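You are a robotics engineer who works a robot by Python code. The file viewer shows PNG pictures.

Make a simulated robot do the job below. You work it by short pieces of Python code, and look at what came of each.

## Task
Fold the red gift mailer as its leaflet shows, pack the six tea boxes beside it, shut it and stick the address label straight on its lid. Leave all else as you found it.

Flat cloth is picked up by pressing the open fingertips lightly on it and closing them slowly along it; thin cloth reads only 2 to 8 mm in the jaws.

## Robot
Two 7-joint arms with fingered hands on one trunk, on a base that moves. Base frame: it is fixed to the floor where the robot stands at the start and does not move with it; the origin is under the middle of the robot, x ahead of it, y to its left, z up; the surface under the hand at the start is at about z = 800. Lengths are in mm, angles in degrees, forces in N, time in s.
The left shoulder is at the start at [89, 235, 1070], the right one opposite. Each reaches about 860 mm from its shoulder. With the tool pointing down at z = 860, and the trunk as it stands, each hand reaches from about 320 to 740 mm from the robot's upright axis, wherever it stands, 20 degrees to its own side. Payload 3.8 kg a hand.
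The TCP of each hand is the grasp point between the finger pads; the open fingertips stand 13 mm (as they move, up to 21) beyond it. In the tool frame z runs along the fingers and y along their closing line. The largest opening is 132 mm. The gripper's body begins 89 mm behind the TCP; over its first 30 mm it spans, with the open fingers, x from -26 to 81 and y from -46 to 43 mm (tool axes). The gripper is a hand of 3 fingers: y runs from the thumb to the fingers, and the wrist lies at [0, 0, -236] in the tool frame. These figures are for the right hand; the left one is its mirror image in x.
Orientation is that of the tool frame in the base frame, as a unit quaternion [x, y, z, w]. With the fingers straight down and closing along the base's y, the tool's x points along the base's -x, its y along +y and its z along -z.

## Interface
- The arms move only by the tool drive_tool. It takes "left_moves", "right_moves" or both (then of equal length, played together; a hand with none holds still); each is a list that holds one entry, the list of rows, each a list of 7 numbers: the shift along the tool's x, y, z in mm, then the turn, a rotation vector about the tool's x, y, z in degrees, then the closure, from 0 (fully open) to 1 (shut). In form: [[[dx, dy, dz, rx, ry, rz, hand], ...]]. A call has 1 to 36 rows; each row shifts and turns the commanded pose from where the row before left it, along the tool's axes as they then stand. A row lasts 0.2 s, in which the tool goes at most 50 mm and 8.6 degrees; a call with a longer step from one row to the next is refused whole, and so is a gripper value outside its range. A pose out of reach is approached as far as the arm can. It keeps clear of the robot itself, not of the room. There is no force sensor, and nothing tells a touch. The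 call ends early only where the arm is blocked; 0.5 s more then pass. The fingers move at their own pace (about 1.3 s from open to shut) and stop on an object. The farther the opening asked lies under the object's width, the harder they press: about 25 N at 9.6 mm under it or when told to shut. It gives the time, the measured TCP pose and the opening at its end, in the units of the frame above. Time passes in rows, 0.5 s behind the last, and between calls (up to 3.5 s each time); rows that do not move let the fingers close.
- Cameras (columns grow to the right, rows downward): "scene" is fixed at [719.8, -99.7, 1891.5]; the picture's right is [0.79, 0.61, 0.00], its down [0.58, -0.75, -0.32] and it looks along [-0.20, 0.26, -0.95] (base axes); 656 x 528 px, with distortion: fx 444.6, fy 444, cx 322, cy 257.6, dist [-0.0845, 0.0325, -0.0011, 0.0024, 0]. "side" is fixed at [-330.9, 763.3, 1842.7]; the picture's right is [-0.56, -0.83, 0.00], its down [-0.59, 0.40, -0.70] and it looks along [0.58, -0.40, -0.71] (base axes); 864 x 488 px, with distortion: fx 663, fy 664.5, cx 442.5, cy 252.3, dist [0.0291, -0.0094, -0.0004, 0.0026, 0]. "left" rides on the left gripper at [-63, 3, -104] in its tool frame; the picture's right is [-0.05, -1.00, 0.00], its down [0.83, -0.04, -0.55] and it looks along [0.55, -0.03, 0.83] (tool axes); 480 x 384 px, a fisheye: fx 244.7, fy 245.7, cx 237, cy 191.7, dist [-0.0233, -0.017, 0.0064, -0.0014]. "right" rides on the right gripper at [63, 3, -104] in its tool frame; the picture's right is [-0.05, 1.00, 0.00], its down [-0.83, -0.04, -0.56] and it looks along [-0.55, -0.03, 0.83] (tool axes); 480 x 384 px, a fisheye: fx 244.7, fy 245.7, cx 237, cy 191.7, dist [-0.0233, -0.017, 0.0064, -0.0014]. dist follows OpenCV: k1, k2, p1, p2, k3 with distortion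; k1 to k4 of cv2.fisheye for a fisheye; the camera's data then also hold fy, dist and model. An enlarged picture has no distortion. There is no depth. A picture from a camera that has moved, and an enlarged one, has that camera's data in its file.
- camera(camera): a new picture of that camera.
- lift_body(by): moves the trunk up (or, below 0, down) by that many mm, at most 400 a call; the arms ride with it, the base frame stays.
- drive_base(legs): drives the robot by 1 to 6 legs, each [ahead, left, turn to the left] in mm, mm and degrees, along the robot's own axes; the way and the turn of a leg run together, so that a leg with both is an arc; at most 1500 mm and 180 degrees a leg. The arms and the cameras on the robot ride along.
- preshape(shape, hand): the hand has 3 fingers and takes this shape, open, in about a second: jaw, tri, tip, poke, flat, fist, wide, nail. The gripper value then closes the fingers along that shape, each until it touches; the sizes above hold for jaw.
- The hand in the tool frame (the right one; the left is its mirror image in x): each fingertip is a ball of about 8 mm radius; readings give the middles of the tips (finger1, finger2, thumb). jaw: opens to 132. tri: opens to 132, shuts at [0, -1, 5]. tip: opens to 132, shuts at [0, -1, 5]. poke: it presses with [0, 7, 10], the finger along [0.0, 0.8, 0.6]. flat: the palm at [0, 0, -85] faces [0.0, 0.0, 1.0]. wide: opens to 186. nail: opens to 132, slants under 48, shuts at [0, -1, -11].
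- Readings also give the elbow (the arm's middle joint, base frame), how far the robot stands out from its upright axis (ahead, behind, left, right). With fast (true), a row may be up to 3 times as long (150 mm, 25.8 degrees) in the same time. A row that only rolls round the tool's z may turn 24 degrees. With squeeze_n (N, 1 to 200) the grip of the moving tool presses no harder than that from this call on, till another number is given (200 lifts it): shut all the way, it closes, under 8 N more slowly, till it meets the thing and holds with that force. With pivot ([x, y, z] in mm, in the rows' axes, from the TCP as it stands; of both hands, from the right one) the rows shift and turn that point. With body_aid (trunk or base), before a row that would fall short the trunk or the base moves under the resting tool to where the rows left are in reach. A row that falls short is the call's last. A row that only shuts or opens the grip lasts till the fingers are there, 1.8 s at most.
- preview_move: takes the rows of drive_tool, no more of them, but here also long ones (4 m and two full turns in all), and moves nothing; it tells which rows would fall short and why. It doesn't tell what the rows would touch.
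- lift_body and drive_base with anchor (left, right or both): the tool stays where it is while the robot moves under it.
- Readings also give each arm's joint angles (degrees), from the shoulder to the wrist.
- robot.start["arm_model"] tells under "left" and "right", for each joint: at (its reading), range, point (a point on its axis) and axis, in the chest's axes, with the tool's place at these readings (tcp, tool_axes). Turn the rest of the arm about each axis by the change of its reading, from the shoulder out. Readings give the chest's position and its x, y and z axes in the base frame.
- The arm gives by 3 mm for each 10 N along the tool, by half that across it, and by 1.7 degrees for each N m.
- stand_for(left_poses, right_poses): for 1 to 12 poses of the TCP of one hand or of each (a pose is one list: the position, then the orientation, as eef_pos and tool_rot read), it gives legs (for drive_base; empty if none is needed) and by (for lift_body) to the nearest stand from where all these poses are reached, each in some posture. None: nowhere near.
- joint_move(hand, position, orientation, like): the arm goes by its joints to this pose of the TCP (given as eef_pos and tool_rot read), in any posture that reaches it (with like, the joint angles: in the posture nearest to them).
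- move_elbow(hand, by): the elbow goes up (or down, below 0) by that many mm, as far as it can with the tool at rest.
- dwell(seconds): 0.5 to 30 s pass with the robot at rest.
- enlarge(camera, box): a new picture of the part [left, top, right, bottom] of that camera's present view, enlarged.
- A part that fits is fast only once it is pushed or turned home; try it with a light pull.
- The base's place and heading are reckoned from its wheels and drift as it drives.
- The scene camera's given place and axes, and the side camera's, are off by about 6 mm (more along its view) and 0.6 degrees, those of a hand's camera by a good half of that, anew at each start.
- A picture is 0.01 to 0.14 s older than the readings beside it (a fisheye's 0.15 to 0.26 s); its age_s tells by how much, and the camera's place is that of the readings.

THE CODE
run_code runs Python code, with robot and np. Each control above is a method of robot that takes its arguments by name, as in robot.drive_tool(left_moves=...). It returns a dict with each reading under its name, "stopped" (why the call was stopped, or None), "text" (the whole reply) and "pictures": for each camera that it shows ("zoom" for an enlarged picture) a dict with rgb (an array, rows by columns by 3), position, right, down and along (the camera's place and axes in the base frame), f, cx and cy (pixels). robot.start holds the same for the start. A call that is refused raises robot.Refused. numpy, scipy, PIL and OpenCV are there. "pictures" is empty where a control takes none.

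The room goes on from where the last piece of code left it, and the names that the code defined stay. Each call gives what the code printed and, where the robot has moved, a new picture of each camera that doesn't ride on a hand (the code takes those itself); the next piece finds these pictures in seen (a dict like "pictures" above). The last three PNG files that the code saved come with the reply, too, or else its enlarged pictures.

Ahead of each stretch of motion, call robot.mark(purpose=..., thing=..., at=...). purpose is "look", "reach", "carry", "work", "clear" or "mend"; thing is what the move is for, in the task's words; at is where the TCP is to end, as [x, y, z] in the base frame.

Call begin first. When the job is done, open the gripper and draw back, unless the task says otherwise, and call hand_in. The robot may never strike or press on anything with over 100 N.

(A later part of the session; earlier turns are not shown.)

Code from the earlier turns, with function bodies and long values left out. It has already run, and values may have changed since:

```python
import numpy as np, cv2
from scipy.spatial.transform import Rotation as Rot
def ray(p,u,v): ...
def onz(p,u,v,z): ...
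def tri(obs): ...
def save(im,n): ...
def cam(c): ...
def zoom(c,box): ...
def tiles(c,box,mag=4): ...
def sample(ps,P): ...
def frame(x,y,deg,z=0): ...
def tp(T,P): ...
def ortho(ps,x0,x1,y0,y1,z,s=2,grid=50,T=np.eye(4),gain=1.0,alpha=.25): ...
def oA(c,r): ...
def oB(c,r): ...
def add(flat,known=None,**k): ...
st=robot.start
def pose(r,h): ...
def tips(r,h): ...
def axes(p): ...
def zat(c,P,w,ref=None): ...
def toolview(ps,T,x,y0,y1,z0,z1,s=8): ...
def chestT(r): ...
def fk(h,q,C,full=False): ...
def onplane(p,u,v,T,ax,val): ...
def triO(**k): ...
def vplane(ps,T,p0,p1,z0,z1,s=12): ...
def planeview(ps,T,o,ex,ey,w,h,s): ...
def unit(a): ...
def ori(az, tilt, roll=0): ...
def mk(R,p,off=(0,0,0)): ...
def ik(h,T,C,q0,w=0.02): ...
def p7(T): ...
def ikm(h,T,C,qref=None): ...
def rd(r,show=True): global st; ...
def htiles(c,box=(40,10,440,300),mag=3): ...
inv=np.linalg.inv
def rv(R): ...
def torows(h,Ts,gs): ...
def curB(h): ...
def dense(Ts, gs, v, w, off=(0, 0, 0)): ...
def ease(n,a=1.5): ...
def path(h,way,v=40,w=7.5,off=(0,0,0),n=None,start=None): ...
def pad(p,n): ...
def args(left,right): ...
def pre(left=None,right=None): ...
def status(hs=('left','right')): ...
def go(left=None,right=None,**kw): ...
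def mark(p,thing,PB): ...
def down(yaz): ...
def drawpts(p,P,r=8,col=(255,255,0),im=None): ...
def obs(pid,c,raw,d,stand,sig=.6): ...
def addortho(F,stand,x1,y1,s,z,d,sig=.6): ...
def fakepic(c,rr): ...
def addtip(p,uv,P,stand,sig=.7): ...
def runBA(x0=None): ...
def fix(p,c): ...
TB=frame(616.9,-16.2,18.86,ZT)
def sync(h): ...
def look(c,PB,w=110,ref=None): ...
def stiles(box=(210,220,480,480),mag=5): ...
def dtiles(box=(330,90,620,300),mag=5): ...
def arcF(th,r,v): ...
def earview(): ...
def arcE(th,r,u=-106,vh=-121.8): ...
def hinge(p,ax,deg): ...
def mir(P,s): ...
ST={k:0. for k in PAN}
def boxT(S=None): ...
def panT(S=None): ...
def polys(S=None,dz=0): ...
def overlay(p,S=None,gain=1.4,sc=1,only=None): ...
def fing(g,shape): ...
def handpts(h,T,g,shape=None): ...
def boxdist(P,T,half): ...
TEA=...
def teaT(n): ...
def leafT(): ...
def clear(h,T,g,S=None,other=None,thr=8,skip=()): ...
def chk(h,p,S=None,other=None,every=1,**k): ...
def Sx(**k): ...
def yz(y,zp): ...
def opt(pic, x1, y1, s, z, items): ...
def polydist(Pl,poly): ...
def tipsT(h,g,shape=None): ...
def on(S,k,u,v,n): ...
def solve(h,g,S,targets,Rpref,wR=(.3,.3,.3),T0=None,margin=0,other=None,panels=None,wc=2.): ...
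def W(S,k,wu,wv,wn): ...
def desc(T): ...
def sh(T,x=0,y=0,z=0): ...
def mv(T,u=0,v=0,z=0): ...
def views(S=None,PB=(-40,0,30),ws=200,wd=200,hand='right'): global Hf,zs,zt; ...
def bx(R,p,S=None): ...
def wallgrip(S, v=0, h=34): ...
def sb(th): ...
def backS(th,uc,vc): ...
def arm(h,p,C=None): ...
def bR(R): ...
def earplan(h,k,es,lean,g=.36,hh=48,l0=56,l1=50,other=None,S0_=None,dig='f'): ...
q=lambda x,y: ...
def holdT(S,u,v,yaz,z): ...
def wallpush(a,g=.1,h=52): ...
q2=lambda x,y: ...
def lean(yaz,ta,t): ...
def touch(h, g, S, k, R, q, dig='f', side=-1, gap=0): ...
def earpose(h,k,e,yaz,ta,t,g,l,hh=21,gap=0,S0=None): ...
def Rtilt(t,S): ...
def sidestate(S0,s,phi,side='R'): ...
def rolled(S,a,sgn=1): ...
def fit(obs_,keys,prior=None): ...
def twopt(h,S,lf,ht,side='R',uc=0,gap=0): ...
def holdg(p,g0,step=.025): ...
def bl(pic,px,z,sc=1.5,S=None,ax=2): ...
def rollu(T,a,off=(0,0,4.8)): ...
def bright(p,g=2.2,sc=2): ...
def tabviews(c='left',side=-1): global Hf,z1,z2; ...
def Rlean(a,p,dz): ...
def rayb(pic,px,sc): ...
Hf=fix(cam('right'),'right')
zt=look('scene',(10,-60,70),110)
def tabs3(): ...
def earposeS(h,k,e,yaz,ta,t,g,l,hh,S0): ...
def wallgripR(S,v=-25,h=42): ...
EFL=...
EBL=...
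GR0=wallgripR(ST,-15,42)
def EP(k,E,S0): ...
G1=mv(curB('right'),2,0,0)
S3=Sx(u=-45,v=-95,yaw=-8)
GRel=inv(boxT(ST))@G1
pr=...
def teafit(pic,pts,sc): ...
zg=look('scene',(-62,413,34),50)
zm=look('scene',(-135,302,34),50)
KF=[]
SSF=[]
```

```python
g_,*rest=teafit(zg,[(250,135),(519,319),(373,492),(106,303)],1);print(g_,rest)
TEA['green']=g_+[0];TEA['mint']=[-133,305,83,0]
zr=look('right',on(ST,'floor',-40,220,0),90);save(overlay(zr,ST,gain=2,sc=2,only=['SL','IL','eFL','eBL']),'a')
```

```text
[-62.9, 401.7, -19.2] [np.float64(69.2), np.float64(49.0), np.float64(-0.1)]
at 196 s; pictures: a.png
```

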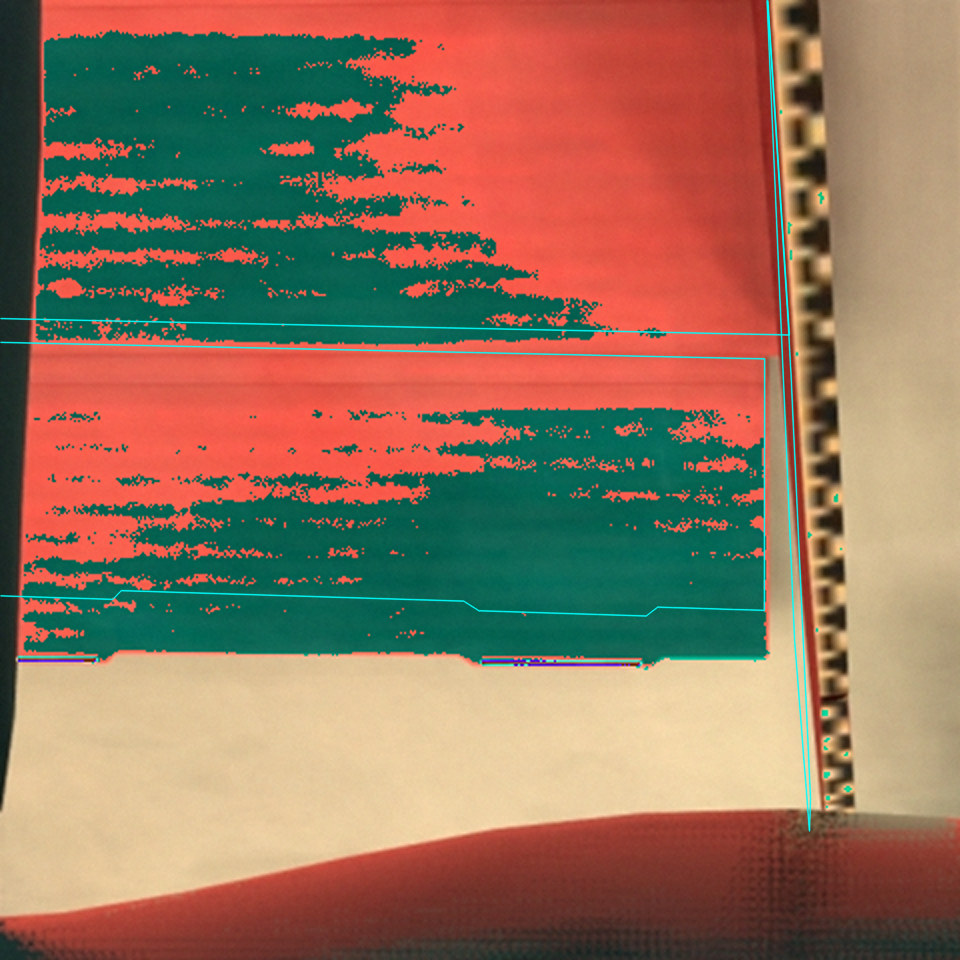

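```python
K0=KF[0][0];Tpre=mv(K0,-13,2,1)
pl=path('left',[(mv(Tpre,0,2,62),.28),Tpre],v=28)
chk('left',pl,thr=9,skip=('table',))
pl+=path('left',KF[:3],v=13,start=pl[-1])
mark('work','front left ear of the mailer',pl[-1][0])
go(left=pl)
ST['eFL']=50
views(ST,PB=(-40,20,30),ws=220,wd=200,hand='left')
```

```text
t 199.0
left tcp [-54.  155.4  29.1] err [ 1.2  1.6 -2.3] rot [ 0.3  0.3 -0.1] w 131.7 
   tips [[-84.3, 86.7, 21.1], [-63.3, 77.0, 25.0], [-33.9, 226.6, 26.8]] tool [[-11.5, 74.5, 4.4], [11.7, 78.1, 3.9], [-0.5, -73.9, 4.2]] 
   q [100.  68. -63. 124. -97.  89. 152.] elbow [-181.  444.  252.]
right tcp [-130.7  -97.8   46.7] err [-2.6  0.7  5.8] rot [ 0.2 -0.2  0.3] w 0.1 
   tips [[-138.4, -109.2, 42.2], [-134.3, -84.7, 41.9], [-123.3, -98.4, 44.1]] tool [[12.4, 6.3, 4.1], [-12.5, 5.6, 4.6], [-0.4, -7.3, 3.0]] 
   q [119.  62. -79. 130.  94. -83. -78.] elbow [-151. -394.  314.]
at 199 s; pictures: scene, side, a.png, b.png, c.png
```

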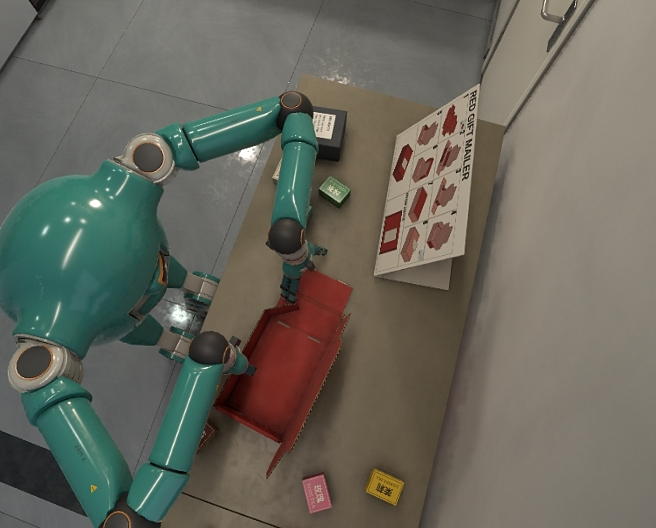

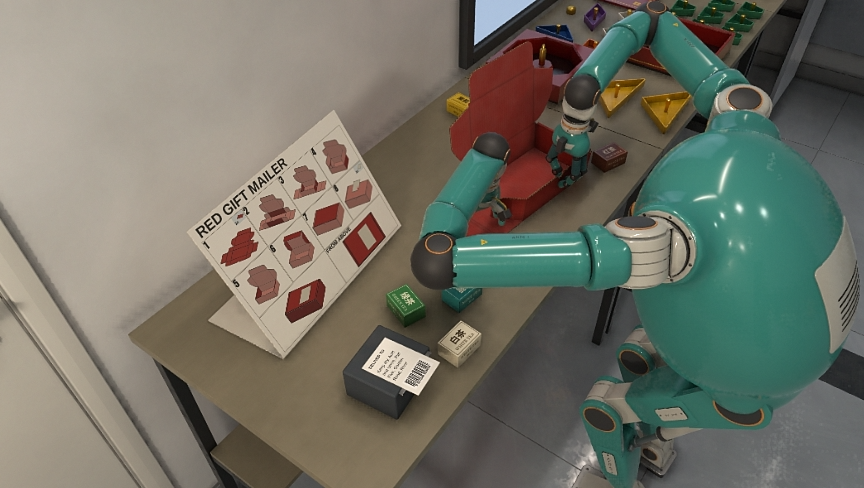

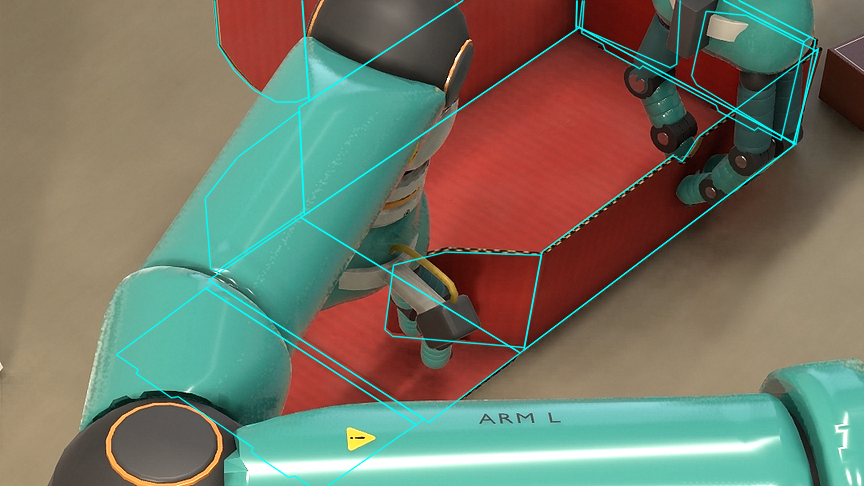

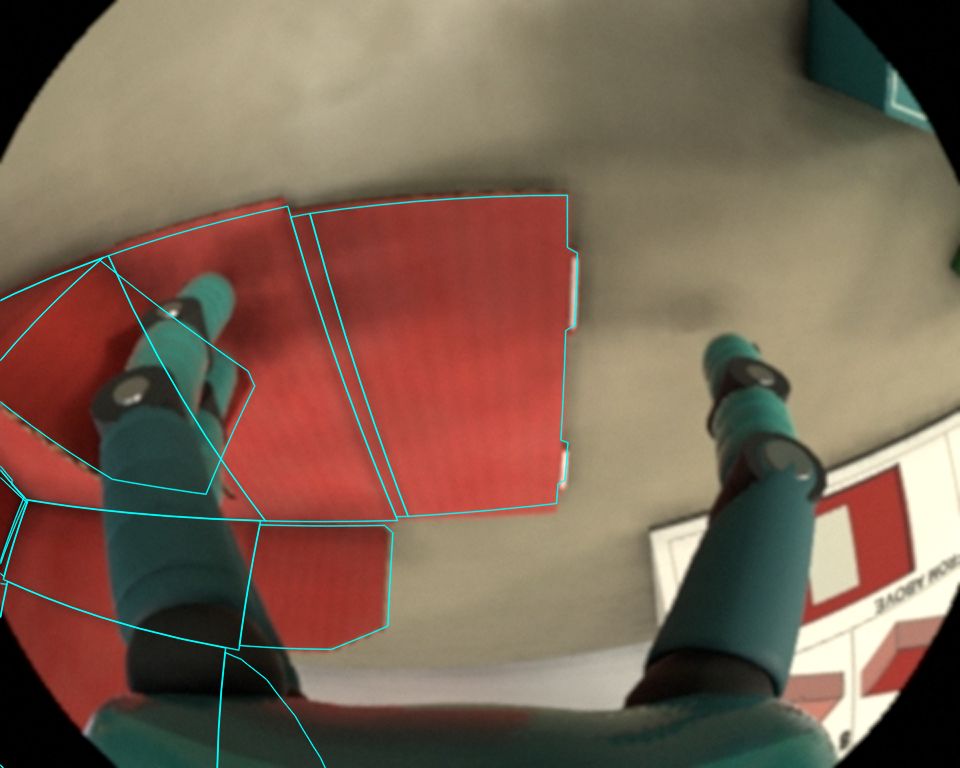

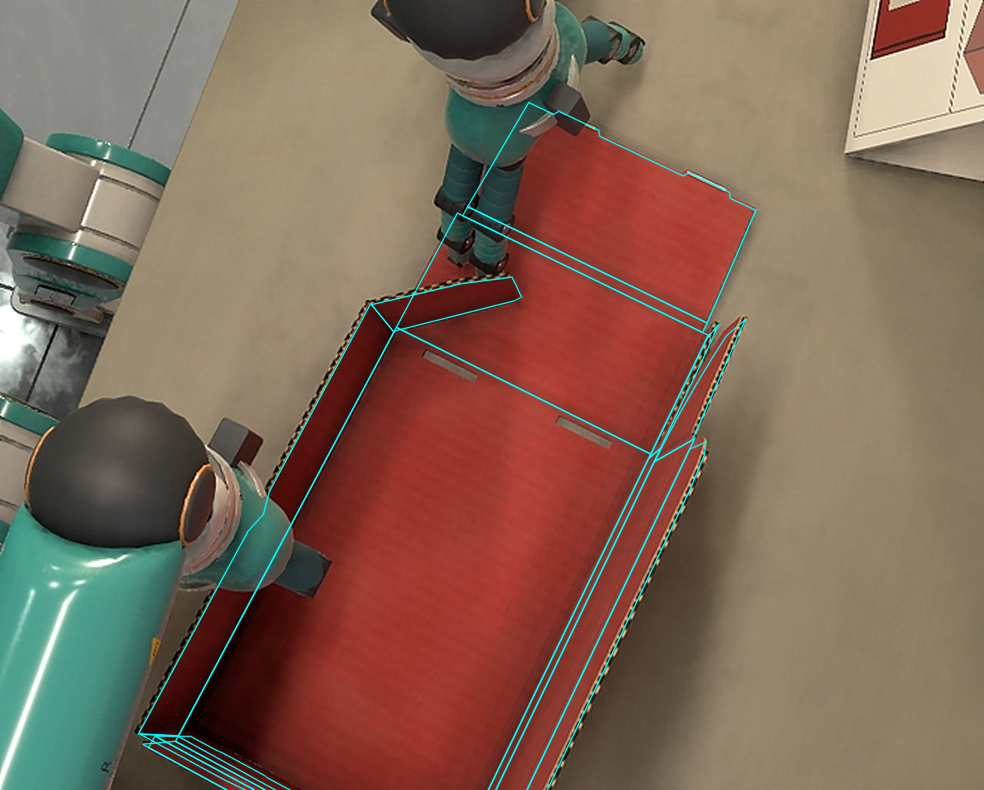

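```python
Tend=EP('eFL',(143,242,160,2,57,0,23),ST)[0]
pl=path('left',[(mv(T,0,-1,1),g) for T,g in KF[3:6]]+[(mv(Tend,0,-1,1),0)],v=13)
Sr=Sx(eFL=89)
KB=[]
for E in EBL:
    T,g,S,n=EP('eBL',E,Sr);KB.append((mv(T,0,0,1),g));print(E[0],n,clear('left',T,g,S,thr=14,skip=('eBL','SL','TL','IL','table','floor')),[x.round()[[3,6]] for x in ikm('left',TB@T,chestT(st))])
K0=KB[0][0];Bx=lambda T,a,b,c:mv(T,*(boxT()[:3,:3]@[a,b,c]))
p2=path('left',[KF[5],KF[4],(Bx(KF[4][0],4,26,3),0.05),(Bx(K0,-62,34,8),.3),(Bx(K0,-15,42,4),.36),Bx(K0,14,28,0),Bx(K0,10,0,0)],v=23,start=pl[-1])
chk('left',p2[4:],Sr,thr=12,skip=('SL','TL','IL','table'))
print(len(pl),len(p2));pre(pl+p2,None)
```

```text
0 f1tip {} [array([ 58., 123.])]
25 f1m {} [array([ 68., 128.])]
50 f1tip {} [array([ 79., 136.])]
75 f1tip {} [array([ 90., 145.])]
100 f2tip {} [array([ 96., 153.])]
120 f2tip {'eFL:f1m': 10.0} [array([102., 159.])]
141 f2tip {} [array([105., 163.])]
3 {'eBL:f2m': 8.7}
5 {'leaf:thtip': -5.0, 'leaf:thd': -3.4, 'leaf:thm': 1.0, 'leaf:thp': 9.4}
6 {'leaf:thtip': 9.6, 'leaf:thd': 7.8, 'leaf:thm': 4.3, 'leaf:thp': 4.4}
8 {'eBL:f1tip': 9.9, 'eBL:f1d': 10.0, 'eBL:f1m': 10.3}
10 13
every row is in reach
left fingertips at the last pose, as now bent (base frame): [[671.0, 57.0, 820.0], [696.0, 56.0, 817.0], [659.0, 205.0, 818.0]]
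at 199 s; pictures: scene, side
```

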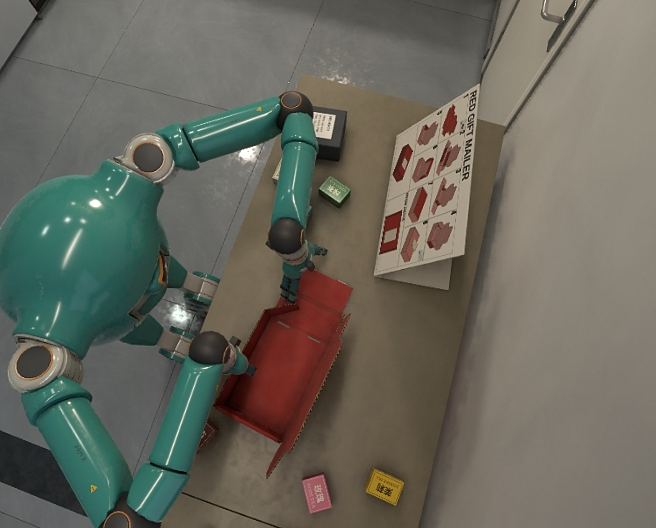

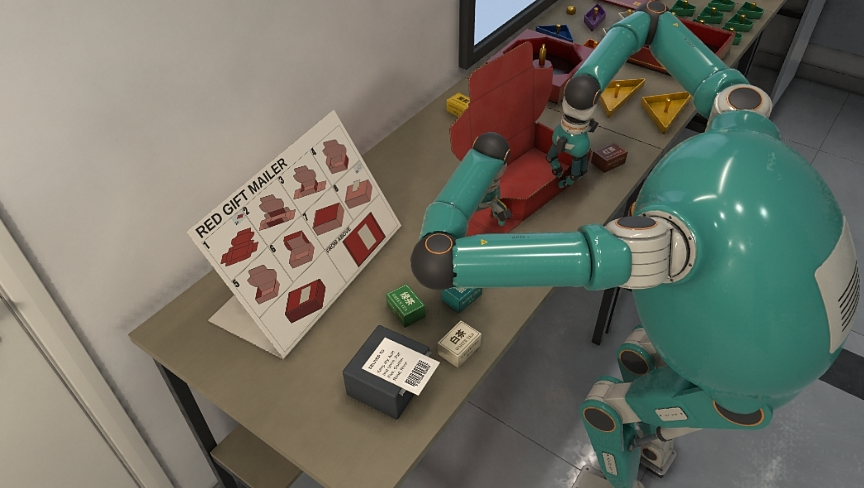

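```python
p2=path('left',[KF[5],KF[4],(Bx(KF[4][0],4,26,6),0.05),(Bx(K0,-70,8,52),.3),(Bx(K0,-25,12,62),.36),Bx(K0,13,8,58),Bx(K0,11,0,0)],v=23,start=pl[-1])
chk('left',p2[3:],Sr,thr=14,skip=('SL','TL','IL','table'))
print(len(p2),[x[2] for x in arm('left',p2)]);r=pre(pl+p2,None)
```

```text
4 {'eBL:f2tip': 13.4, 'dL:f2m': 9.6, 'dL:f2p': 6.3}
5 {'eBL:f2tip': 11.9, 'dL:f1m': 10.7, 'dL:f1p': 7.5, 'dL:f2m': 6.2, 'dL:f2p': 2.6}
6 {'eBL:f1tip': 14.0, 'dL:f1m': 4.2, 'dL:f1p': 0.5}
7 {'eBL:f1tip': 11.7, 'dL:f1m': 12.7, 'dL:f1p': 10.9}
8 {'eBL:f1tip': 10.4, 'eBL:f1d': 10.5, 'eBL:f1m': 12.3}
9 {'eBL:f1tip': 10.9, 'eBL:f1d': 11.0, 'eBL:f1m': 11.3}
10 {'eBL:f1tip': 10.9, 'eBL:f1d': 11.0, 'eBL:f1m': 11.3}
14 [np.float64(0.1), np.float64(0.0), np.float64(0.0), np.float64(0.0), np.float64(0.0), np.float64(0.0), np.float64(0.0), np.float64(0.0), np.float64(0.0), np.float64(0.0), np.float64(0.0), np.float64(0.0), np.float64(0.0), np.float64(0.0)]
every row is in reach
left fingertips at the last pose, as now bent (base frame): [[672.0, 57.0, 820.0], [696.0, 57.0, 816.0], [660.0, 206.0, 818.0]]
at 199 s; pictures: scene, side
```

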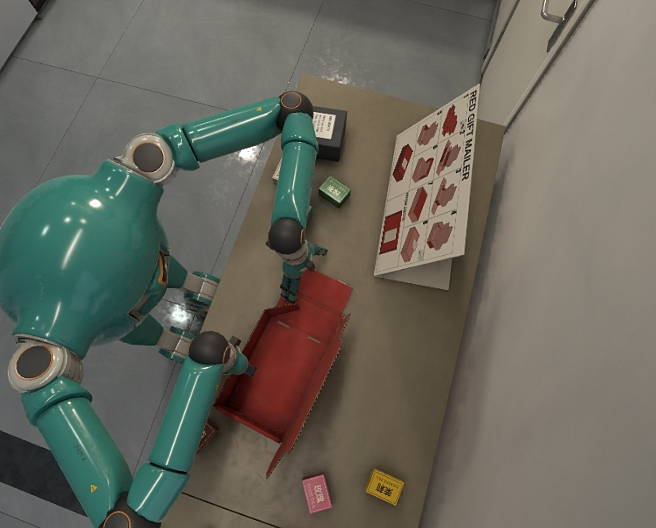

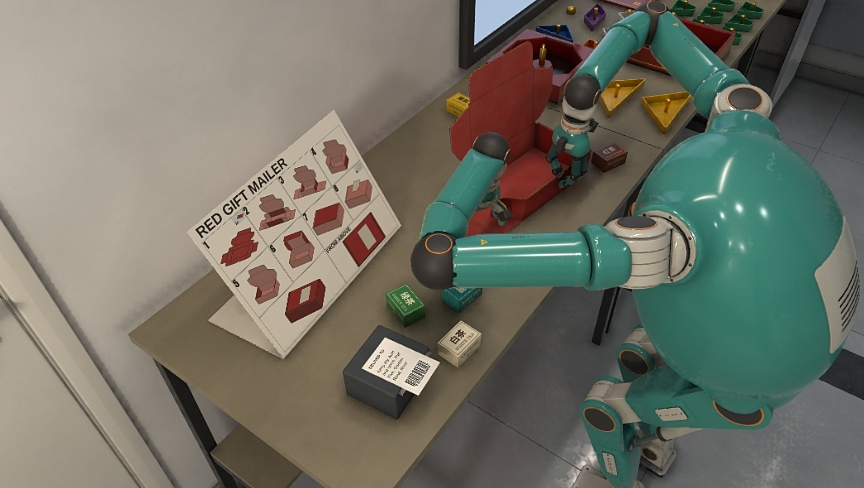

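```python
p2=path('left',[KF[5],KF[4],(Bx(KF[4][0],4,26,6),0.05),(Bx(K0,-70,24,44),.3),(Bx(K0,-25,28,52),.36),Bx(K0,12,25,50),Bx(K0,12,2,16),Bx(K0,11,0,0)],v=22,start=pl[-1])
chk('left',p2[3:],Sr,thr=14,skip=('SL','TL','IL','table'))
mark('work','front left ear of the mailer',Tend)
go(left=pl)
mark('reach','back left ear of the mailer',p2[-1][0])
go(left=p2)
ST['eFL']=89
views(ST,PB=(-20,20,30),ws=220,wd=200,hand='left')
```

```text
0 {'eFL:f2tip': 13.5, 'eFL:f2d': 14.0}
5 {'eBL:f2tip': 10.0, 'eBL:f2d': 13.0}
8 {'eBL:f1tip': 10.4, 'eBL:f1d': 13.0}
9 {'eBL:f1tip': 10.1, 'eBL:f1d': 10.2, 'eBL:f1m': 11.6}
10 {'eBL:f1tip': 10.7, 'eBL:f1d': 10.9, 'eBL:f1m': 11.1}
11 {'eBL:f1tip': 10.9, 'eBL:f1d': 11.0, 'eBL:f1m': 11.3}
t 201.5
left tcp [-23.8  53.4  31. ] err [ 2.  -0.3 -1.6] rot [0.1 0.3 0.1] w 131.5 
   tips [[-75.3, 2.5, 26.1], [-56.2, -12.5, 25.9], [18.6, 113.9, 26.4]] tool [[-12.1, 71.3, 5.8], [12.1, 72.4, 5.0], [-0.5, -73.9, 4.2]] 
   q [106.  45. -67.  98. -92.  96. 130.] elbow [-122.  328.  246.]
right tcp [-130.7  -98.    46.6] err [-2.5  0.5  5.7] rot [ 0.2 -0.2  0.3] w 0.1 
   tips [[-138.4, -109.5, 42.1], [-134.3, -84.9, 41.8], [-123.3, -98.6, 44.0]] tool [[12.4, 6.3, 4.1], [-12.5, 5.6, 4.6], [-0.4, -7.3, 3.0]] 
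   q [117.  61. -80. 130.  92. -83. -78.] elbow [-151. -395.  323.]
t 204.9
left tcp [ 99.5 122.7  19.9] err [-1.2  1.9 -1.7] rot [ 0.1  0.3 -0.1] w 83.3 
   tips [[78.3, 75.6, 17.5], [101.5, 71.5, 12.8], [107.2, 174.1, 16.2]] tool [[-12.3, 50.0, 5.0], [11.8, 50.1, 5.4], [-0.5, -52.0, 3.5]] 
   q [110.  37. -68.  52. -90. 100. 119.] elbow [-112.  278.  251.]
right tcp [-130.5  -99.8   46.3] err [-2.3 -1.3  5.4] rot [ 0.2 -0.2  0.3] w 0.1 
   tips [[-138.1, -111.2, 41.8], [-134.1, -86.7, 41.5], [-123.0, -100.4, 43.7]] tool [[12.4, 6.3, 4.1], [-12.5, 5.6, 4.6], [-0.4, -7.3, 3.0]] 
   q [117.  61. -80. 130.  92. -83. -78.] elbow [-151. -395.  323.]
at 205 s; pictures: scene, side, a.png, b.png, c.png
```

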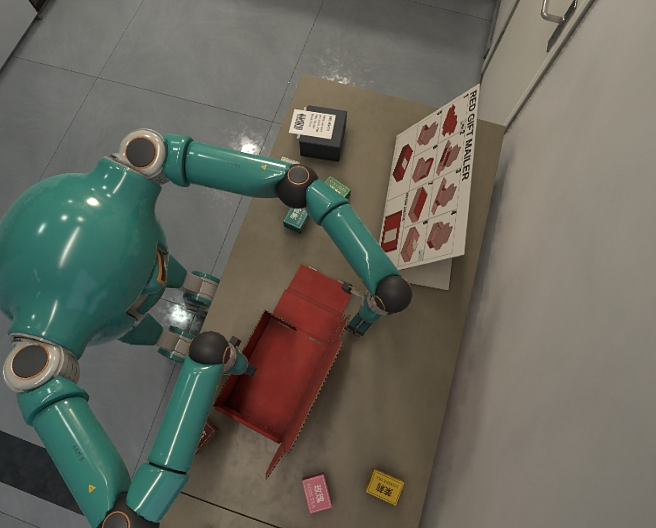

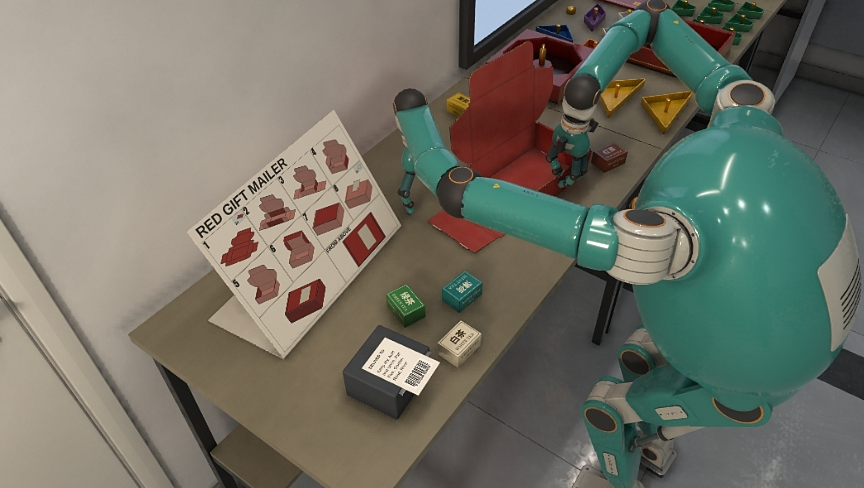

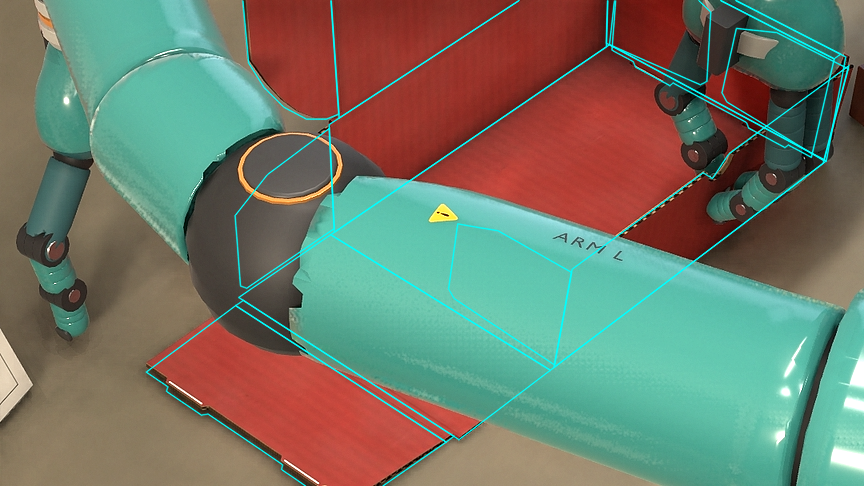

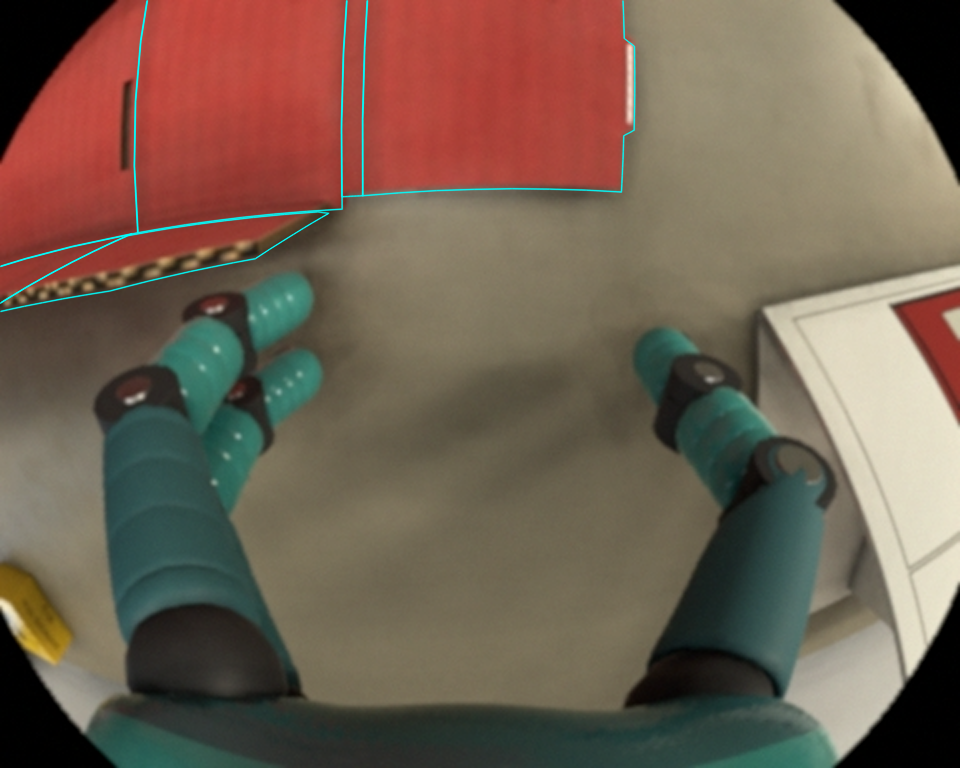

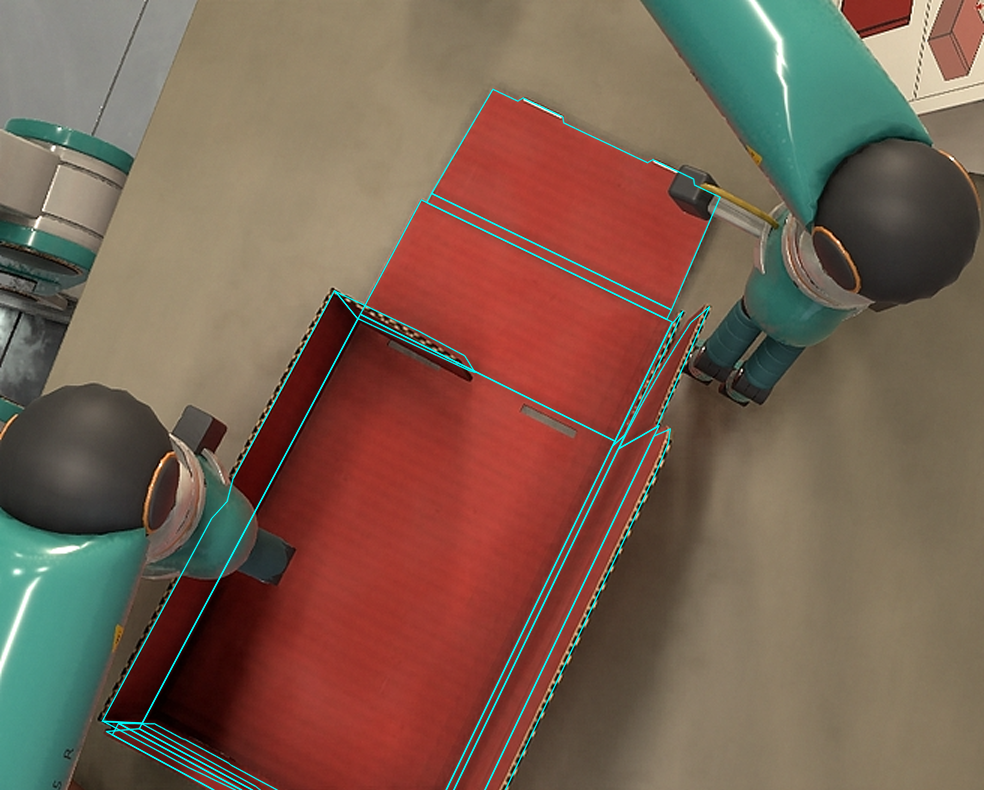

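```python
ST['eFL']=91
pl=path('left',KB[:3],v=13);chk('left',pl,thr=22,skip=('eBL','SL','TL','IL','table','floor','B','dL'))
mark('work','back left ear of the mailer',pl[-1][0])
go(left=pl)
ST['eBL']=50
views(ST,PB=(-20,20,30),ws=220,wd=200,hand='left')
```

```text
t 206.7
left tcp [ 38.8 139.3  30.3] err [ 1.3  1.5 -1.2] rot [ 0.3 -0.2  0. ] w 126.6 
   tips [[15.8, 66.4, 28.1], [39.8, 67.1, 22.8], [47.0, 210.8, 25.5]] tool [[-12.7, 75.4, 4.1], [11.6, 71.5, 5.2], [-0.4, -71.9, 5.3]] 
   q [105.  49. -66.  79. -87. 100. 135.] elbow [-127.  350.  248.]
right tcp [-130.7  -99.7   46.2] err [-2.6 -1.2  5.3] rot [ 0.2 -0.2  0.3] w 0.1 
   tips [[-138.4, -111.1, 41.7], [-134.3, -86.6, 41.4], [-123.3, -100.3, 43.6]] tool [[12.4, 6.3, 4.1], [-12.5, 5.6, 4.6], [-0.4, -7.3, 3.0]] 
   q [117.  61. -80. 130.  92. -83. -78.] elbow [-151. -395.  323.]
at 207 s; pictures: scene, side, a.png, b.png, c.png
```

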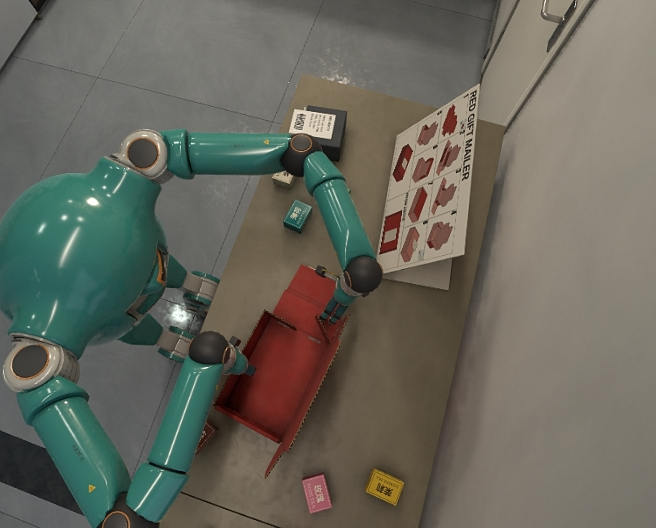

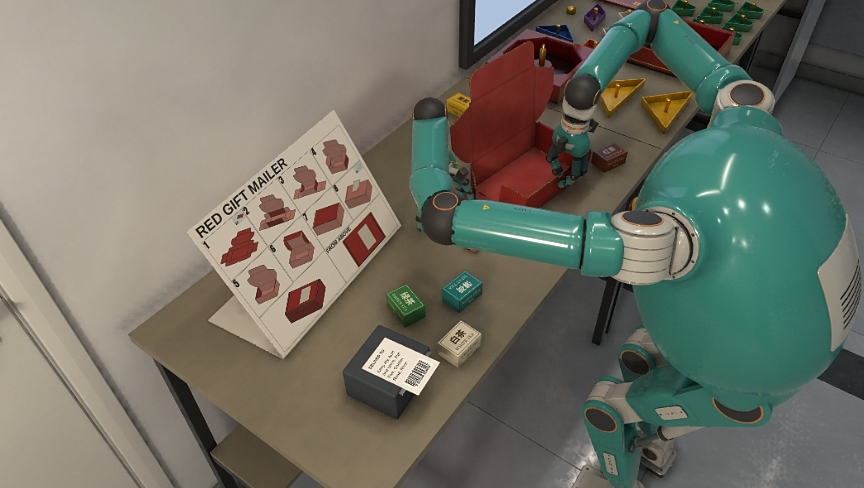

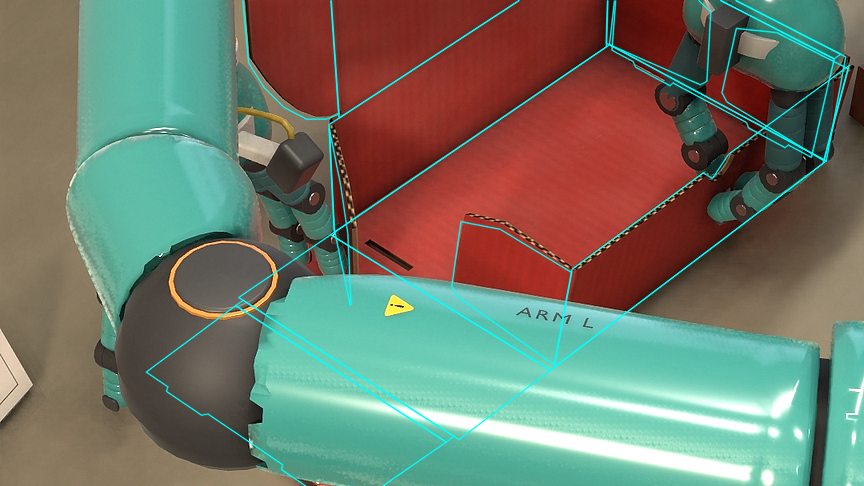

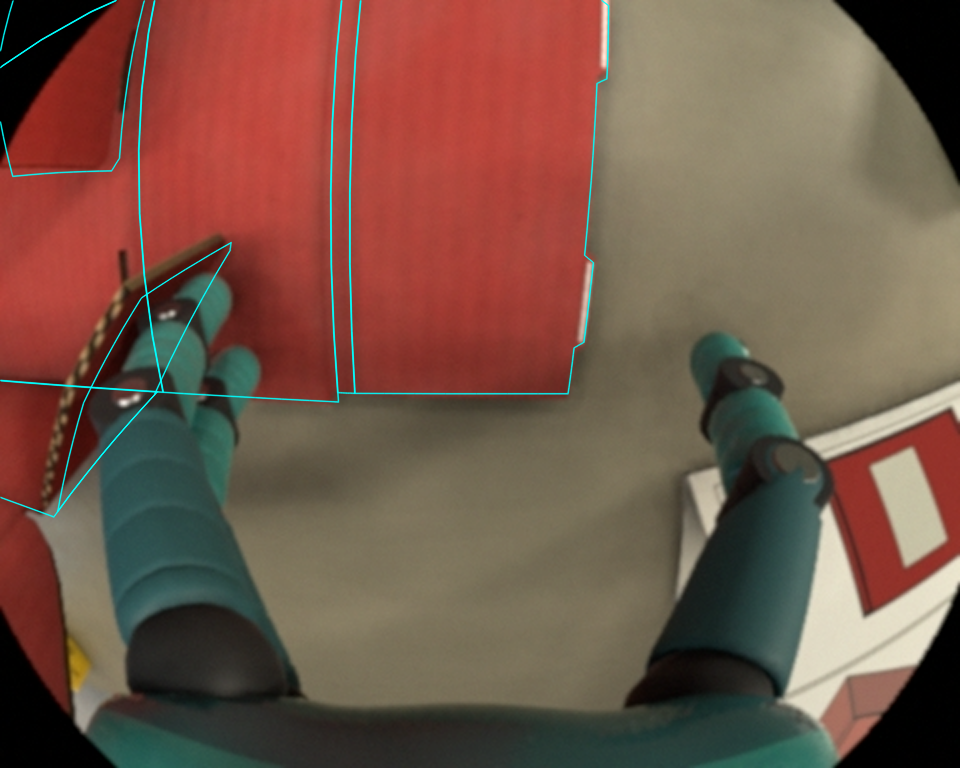

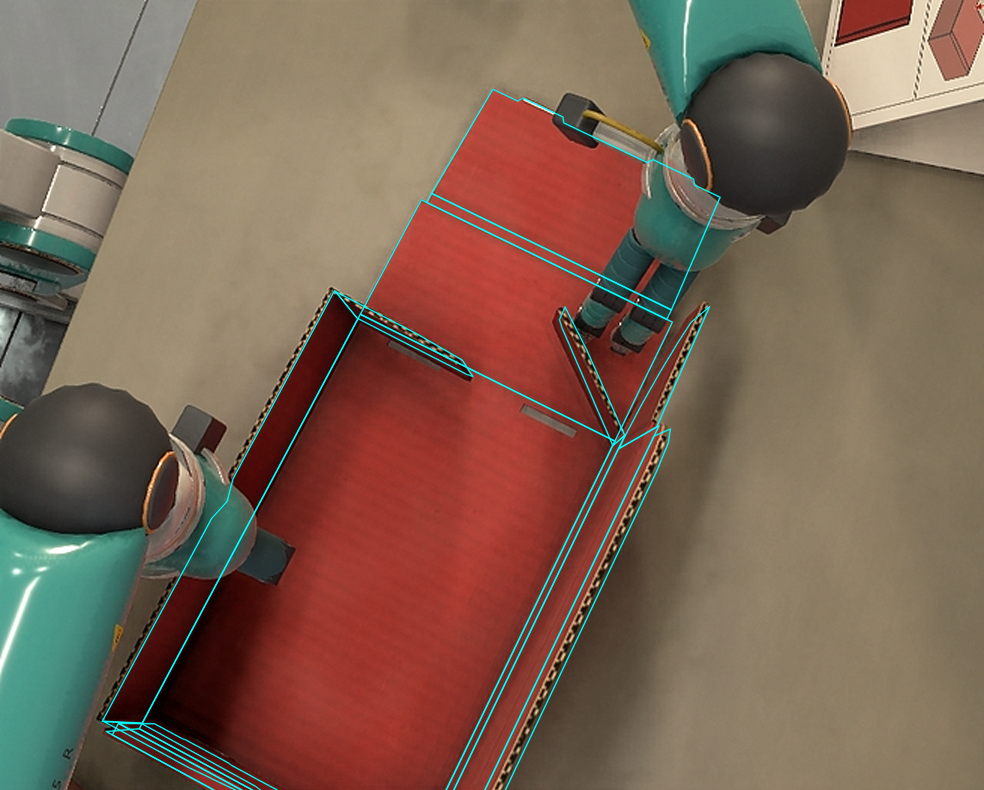

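```python
pl=path('left',[(mv(T,0,0,0),g) for T,g in KB[3:]],v=13)
pl+=path('left',[mv(KB[5][0],0,0,-2),mv(KB[4][0],0,0,-3),Bx(KB[4][0],-2,30,-1)],v=20,start=pl[-1])
mark('work','back left ear of the mailer',KB[-1][0])
go(left=pl)
ST['eBL']=90
views(ST,PB=(-20,20,30),ws=220,wd=200,hand='left')
```

```text
t 209.8
left tcp [  4.5 130.2  32.6] err [-0.2  1.9 -0.3] rot [-0.   0.  -0.2] w 131.7 
   tips [[-12.3, 57.0, 28.9], [10.6, 55.2, 28.4], [10.1, 205.0, 27.8]] tool [[-11.8, 74.1, 4.8], [11.2, 74.4, 4.5], [0.7, -75.0, 4.1]] 
   q [104.  56. -66.  98. -90.  94. 150.] elbow [-143.  386.  252.]
right tcp [-130.5  -99.8   46.2] err [-2.3 -1.3  5.3] rot [ 0.2 -0.2  0.3] w 0.1 
   tips [[-138.1, -111.2, 41.7], [-134.1, -86.7, 41.4], [-123.0, -100.4, 43.6]] tool [[12.4, 6.3, 4.1], [-12.5, 5.6, 4.6], [-0.4, -7.3, 3.0]] 
   q [118.  62. -80. 130.  93. -83. -78.] elbow [-150. -398.  318.]
at 210 s; pictures: scene, side, a.png, b.png, c.png
```

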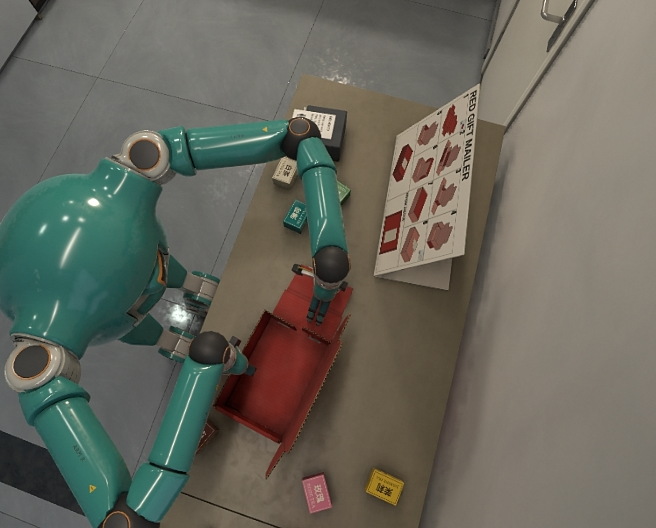

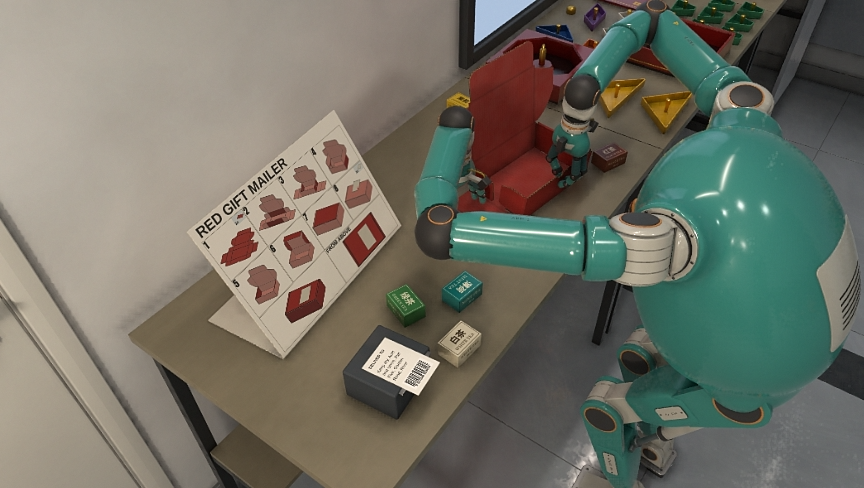

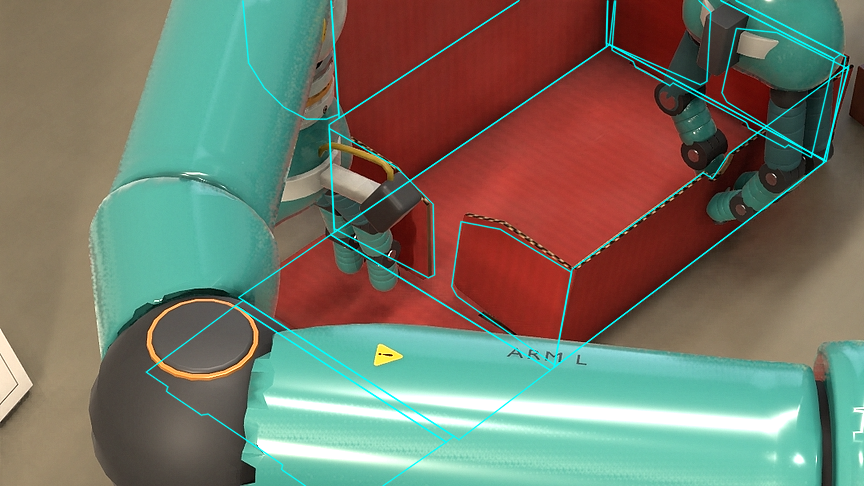

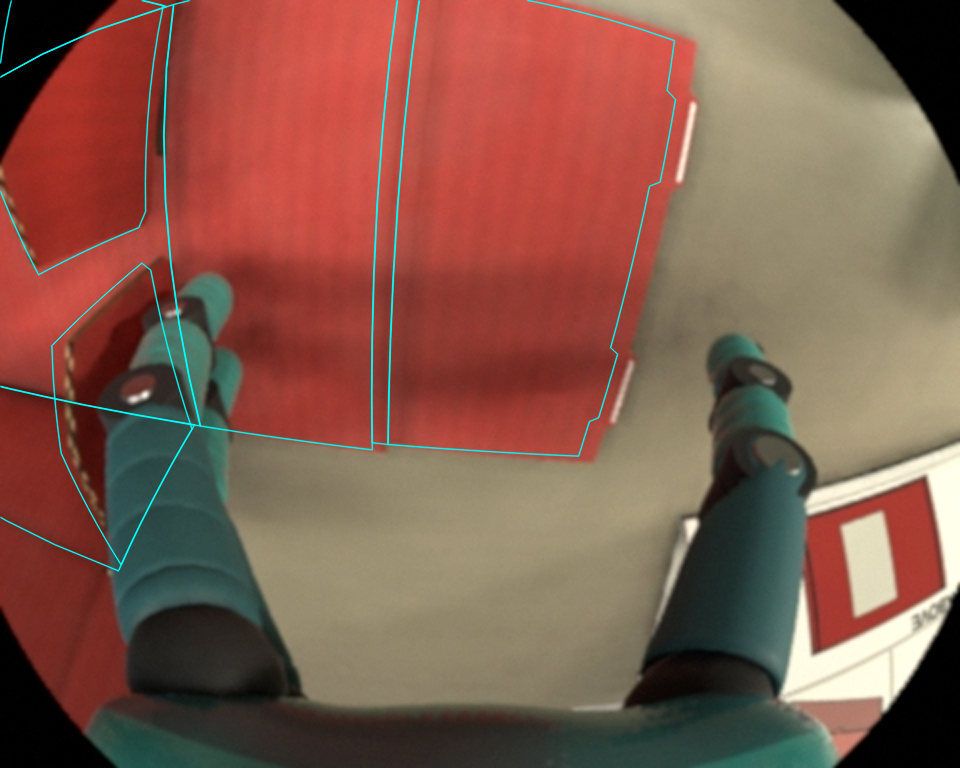

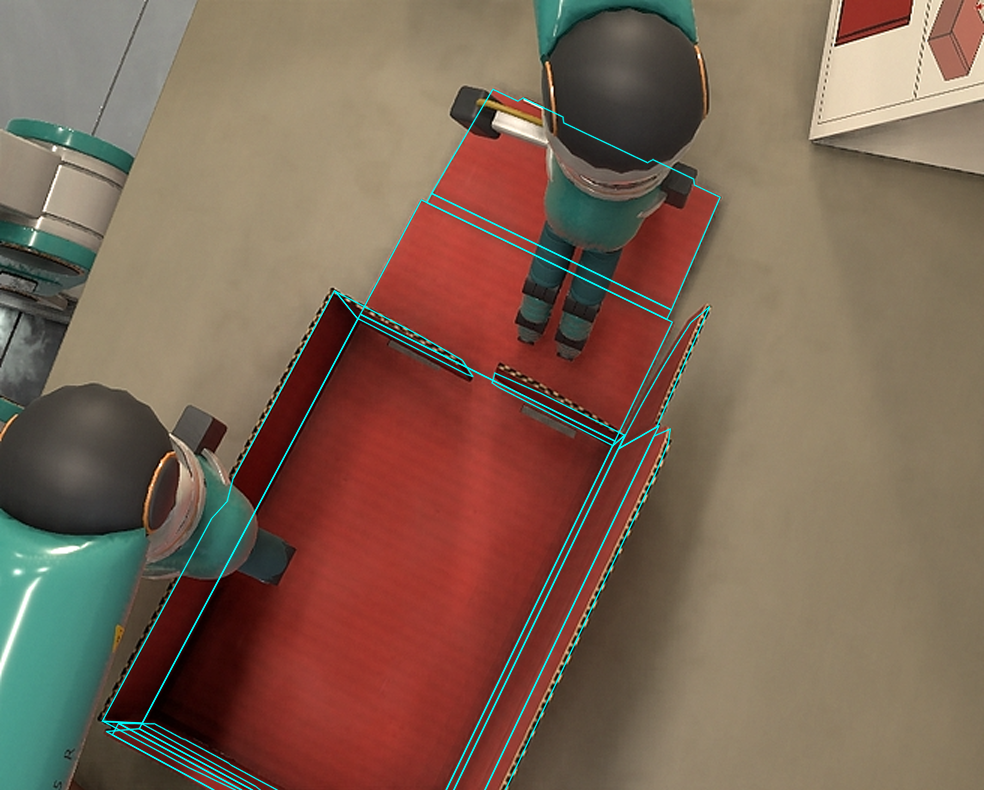

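```python
ST['eBL']=86
Sb=Sx()
def tiltM(S,a,vp):
    Tb=boxT(S);R=np.eye(4);R[:3,:3]=Rot.from_euler('x',a,degrees=True).as_matrix();P=np.eye(4);P[:3,3]=[0,vp,-2.2]
    return Tb@P@R@inv(P)@inv(Tb)
def Ltilt(t,S): return boxT(S)[:3,:3]@ori(-90,t)
TfL,n,p=touch('left',.9,sidestate(Sb,22,15,'L'),'IL',Ltilt(55,Sb),(0,203+50));print(desc(TfL),n)
TwL=Bx(TfL,0,44,-11)
L0=curB('left')
pl=path('left',[(mk(bR(ori(-88,12)),L0[:3,3]+[-4,44,20]),.8),(Bx(TwL,0,-4,16),.9),(TwL,.9)],v=26,w=6.5)
chk('left',pl,thr=22,skip=('table','SL','TL','IL'));print(clear('left',TwL,.9,thr=12))
print(arm('left',pl)[-1],len(pl))
RH=curB('right');RH0=mv(RH,0,0,6)
pr=[(RH,1.)]*(len(pl)-8)+path('right',[RH0,tiltM(Sb,12.5,-124.3)@RH0],v=7,w=2.2)
print(len(pr),[ (tiltM(Sb,12.5,-124.3)@np.r_[on(Sb,'IL',0,274.3,0),1])[:3].round()])
r=pre(pad(pl,len(pr)),pr)
```

```text
tcp [-12. 164.  39.] tilt 55 toward -98 yaz -98 f1m
{'table:thtip': 6.0, 'table:thd': 8.3, 'table:thm': 9.2, 'table:thp': 7.8}
(array([ 67.,  74., -41.,  87., -47.,  73.,  98.]), array([-260.,  501.,  188.]), np.float64(0.0)) 15
16 [array([-11., 168.,  87.])]
every row is in reach
left fingertips at the last pose, as now bent (base frame): [[542.0, 131.0, 887.0], [566.0, 136.0, 887.0], [537.0, 218.0, 766.0]]
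right fingertips at the last pose, as now bent (base frame): [[524.0, -176.0, 864.0], [520.0, -153.0, 869.0], [535.0, -163.0, 869.0]]
at 210 s; pictures: scene, side
```

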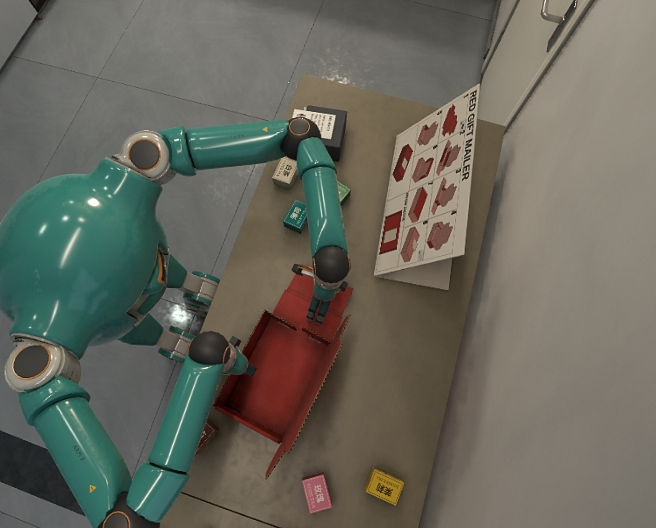

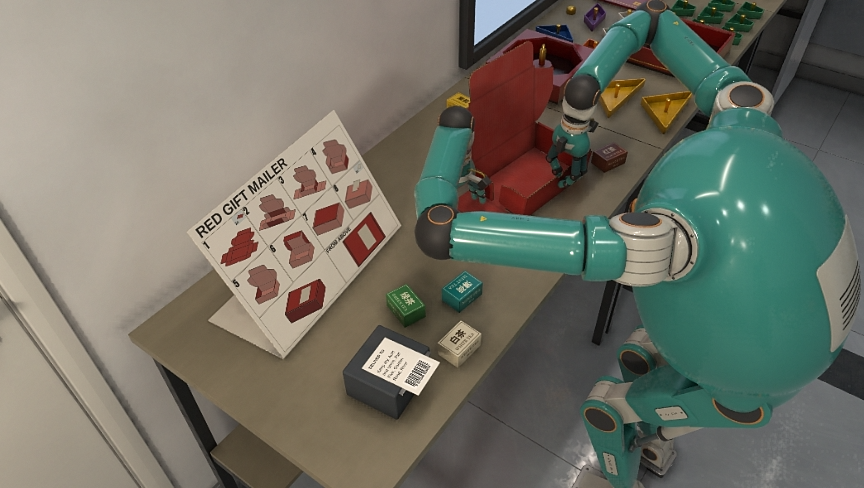

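```python
pr=[(RH,1.)]*(len(pl)-2)+path('right',[RH0,tiltM(Sb,12.5,-124.3)@RH0],v=7,w=2.4)
mark('reach','underside of the left side flap',TwL)
go(left=pl,right=pr)
Tt=tiltM(Sb,12.5,-124.3)@boxT(Sb);St=Sx(u=Tt[0,3],v=Tt[1,3],z=Tt[2,3],rx=12.5)
views(St,PB=(-20,60,40),ws=260,wd=230,hand='left')
```

```text
t 214.6
left tcp [ -5.4 206.9  26.8] err [ 0.3 -0.4 -1.2] rot [0.2 0.4 0. ] w 13.6 
   tips [[-19.0, 195.4, 35.9], [4.9, 193.3, 36.1], [-4.6, 212.8, 11.3]] tool [[-12.0, 14.9, 5.6], [11.9, 14.6, 4.5], [0.1, -16.1, 4.0]] 
   q [ 68.  74. -41.  86. -46.  73.  98.] elbow [-260.  500.  188.]
right tcp [-131.7 -112.9   68.4] err [-1.8 -1.6 -0.8] rot [-0.1  0.   0. ] w 0.1 
   tips [[-139.2, -123.1, 61.4], [-135.1, -98.9, 64.6], [-124.2, -113.0, 65.9]] tool [[12.4, 6.3, 4.1], [-12.3, 5.7, 6.3], [-0.4, -7.3, 3.0]] 
   q [113.  74. -74. 136.  95. -73. -84.] elbow [-195. -454.  319.]
at 215 s; pictures: scene, side, a.png, b.png, c.png
```

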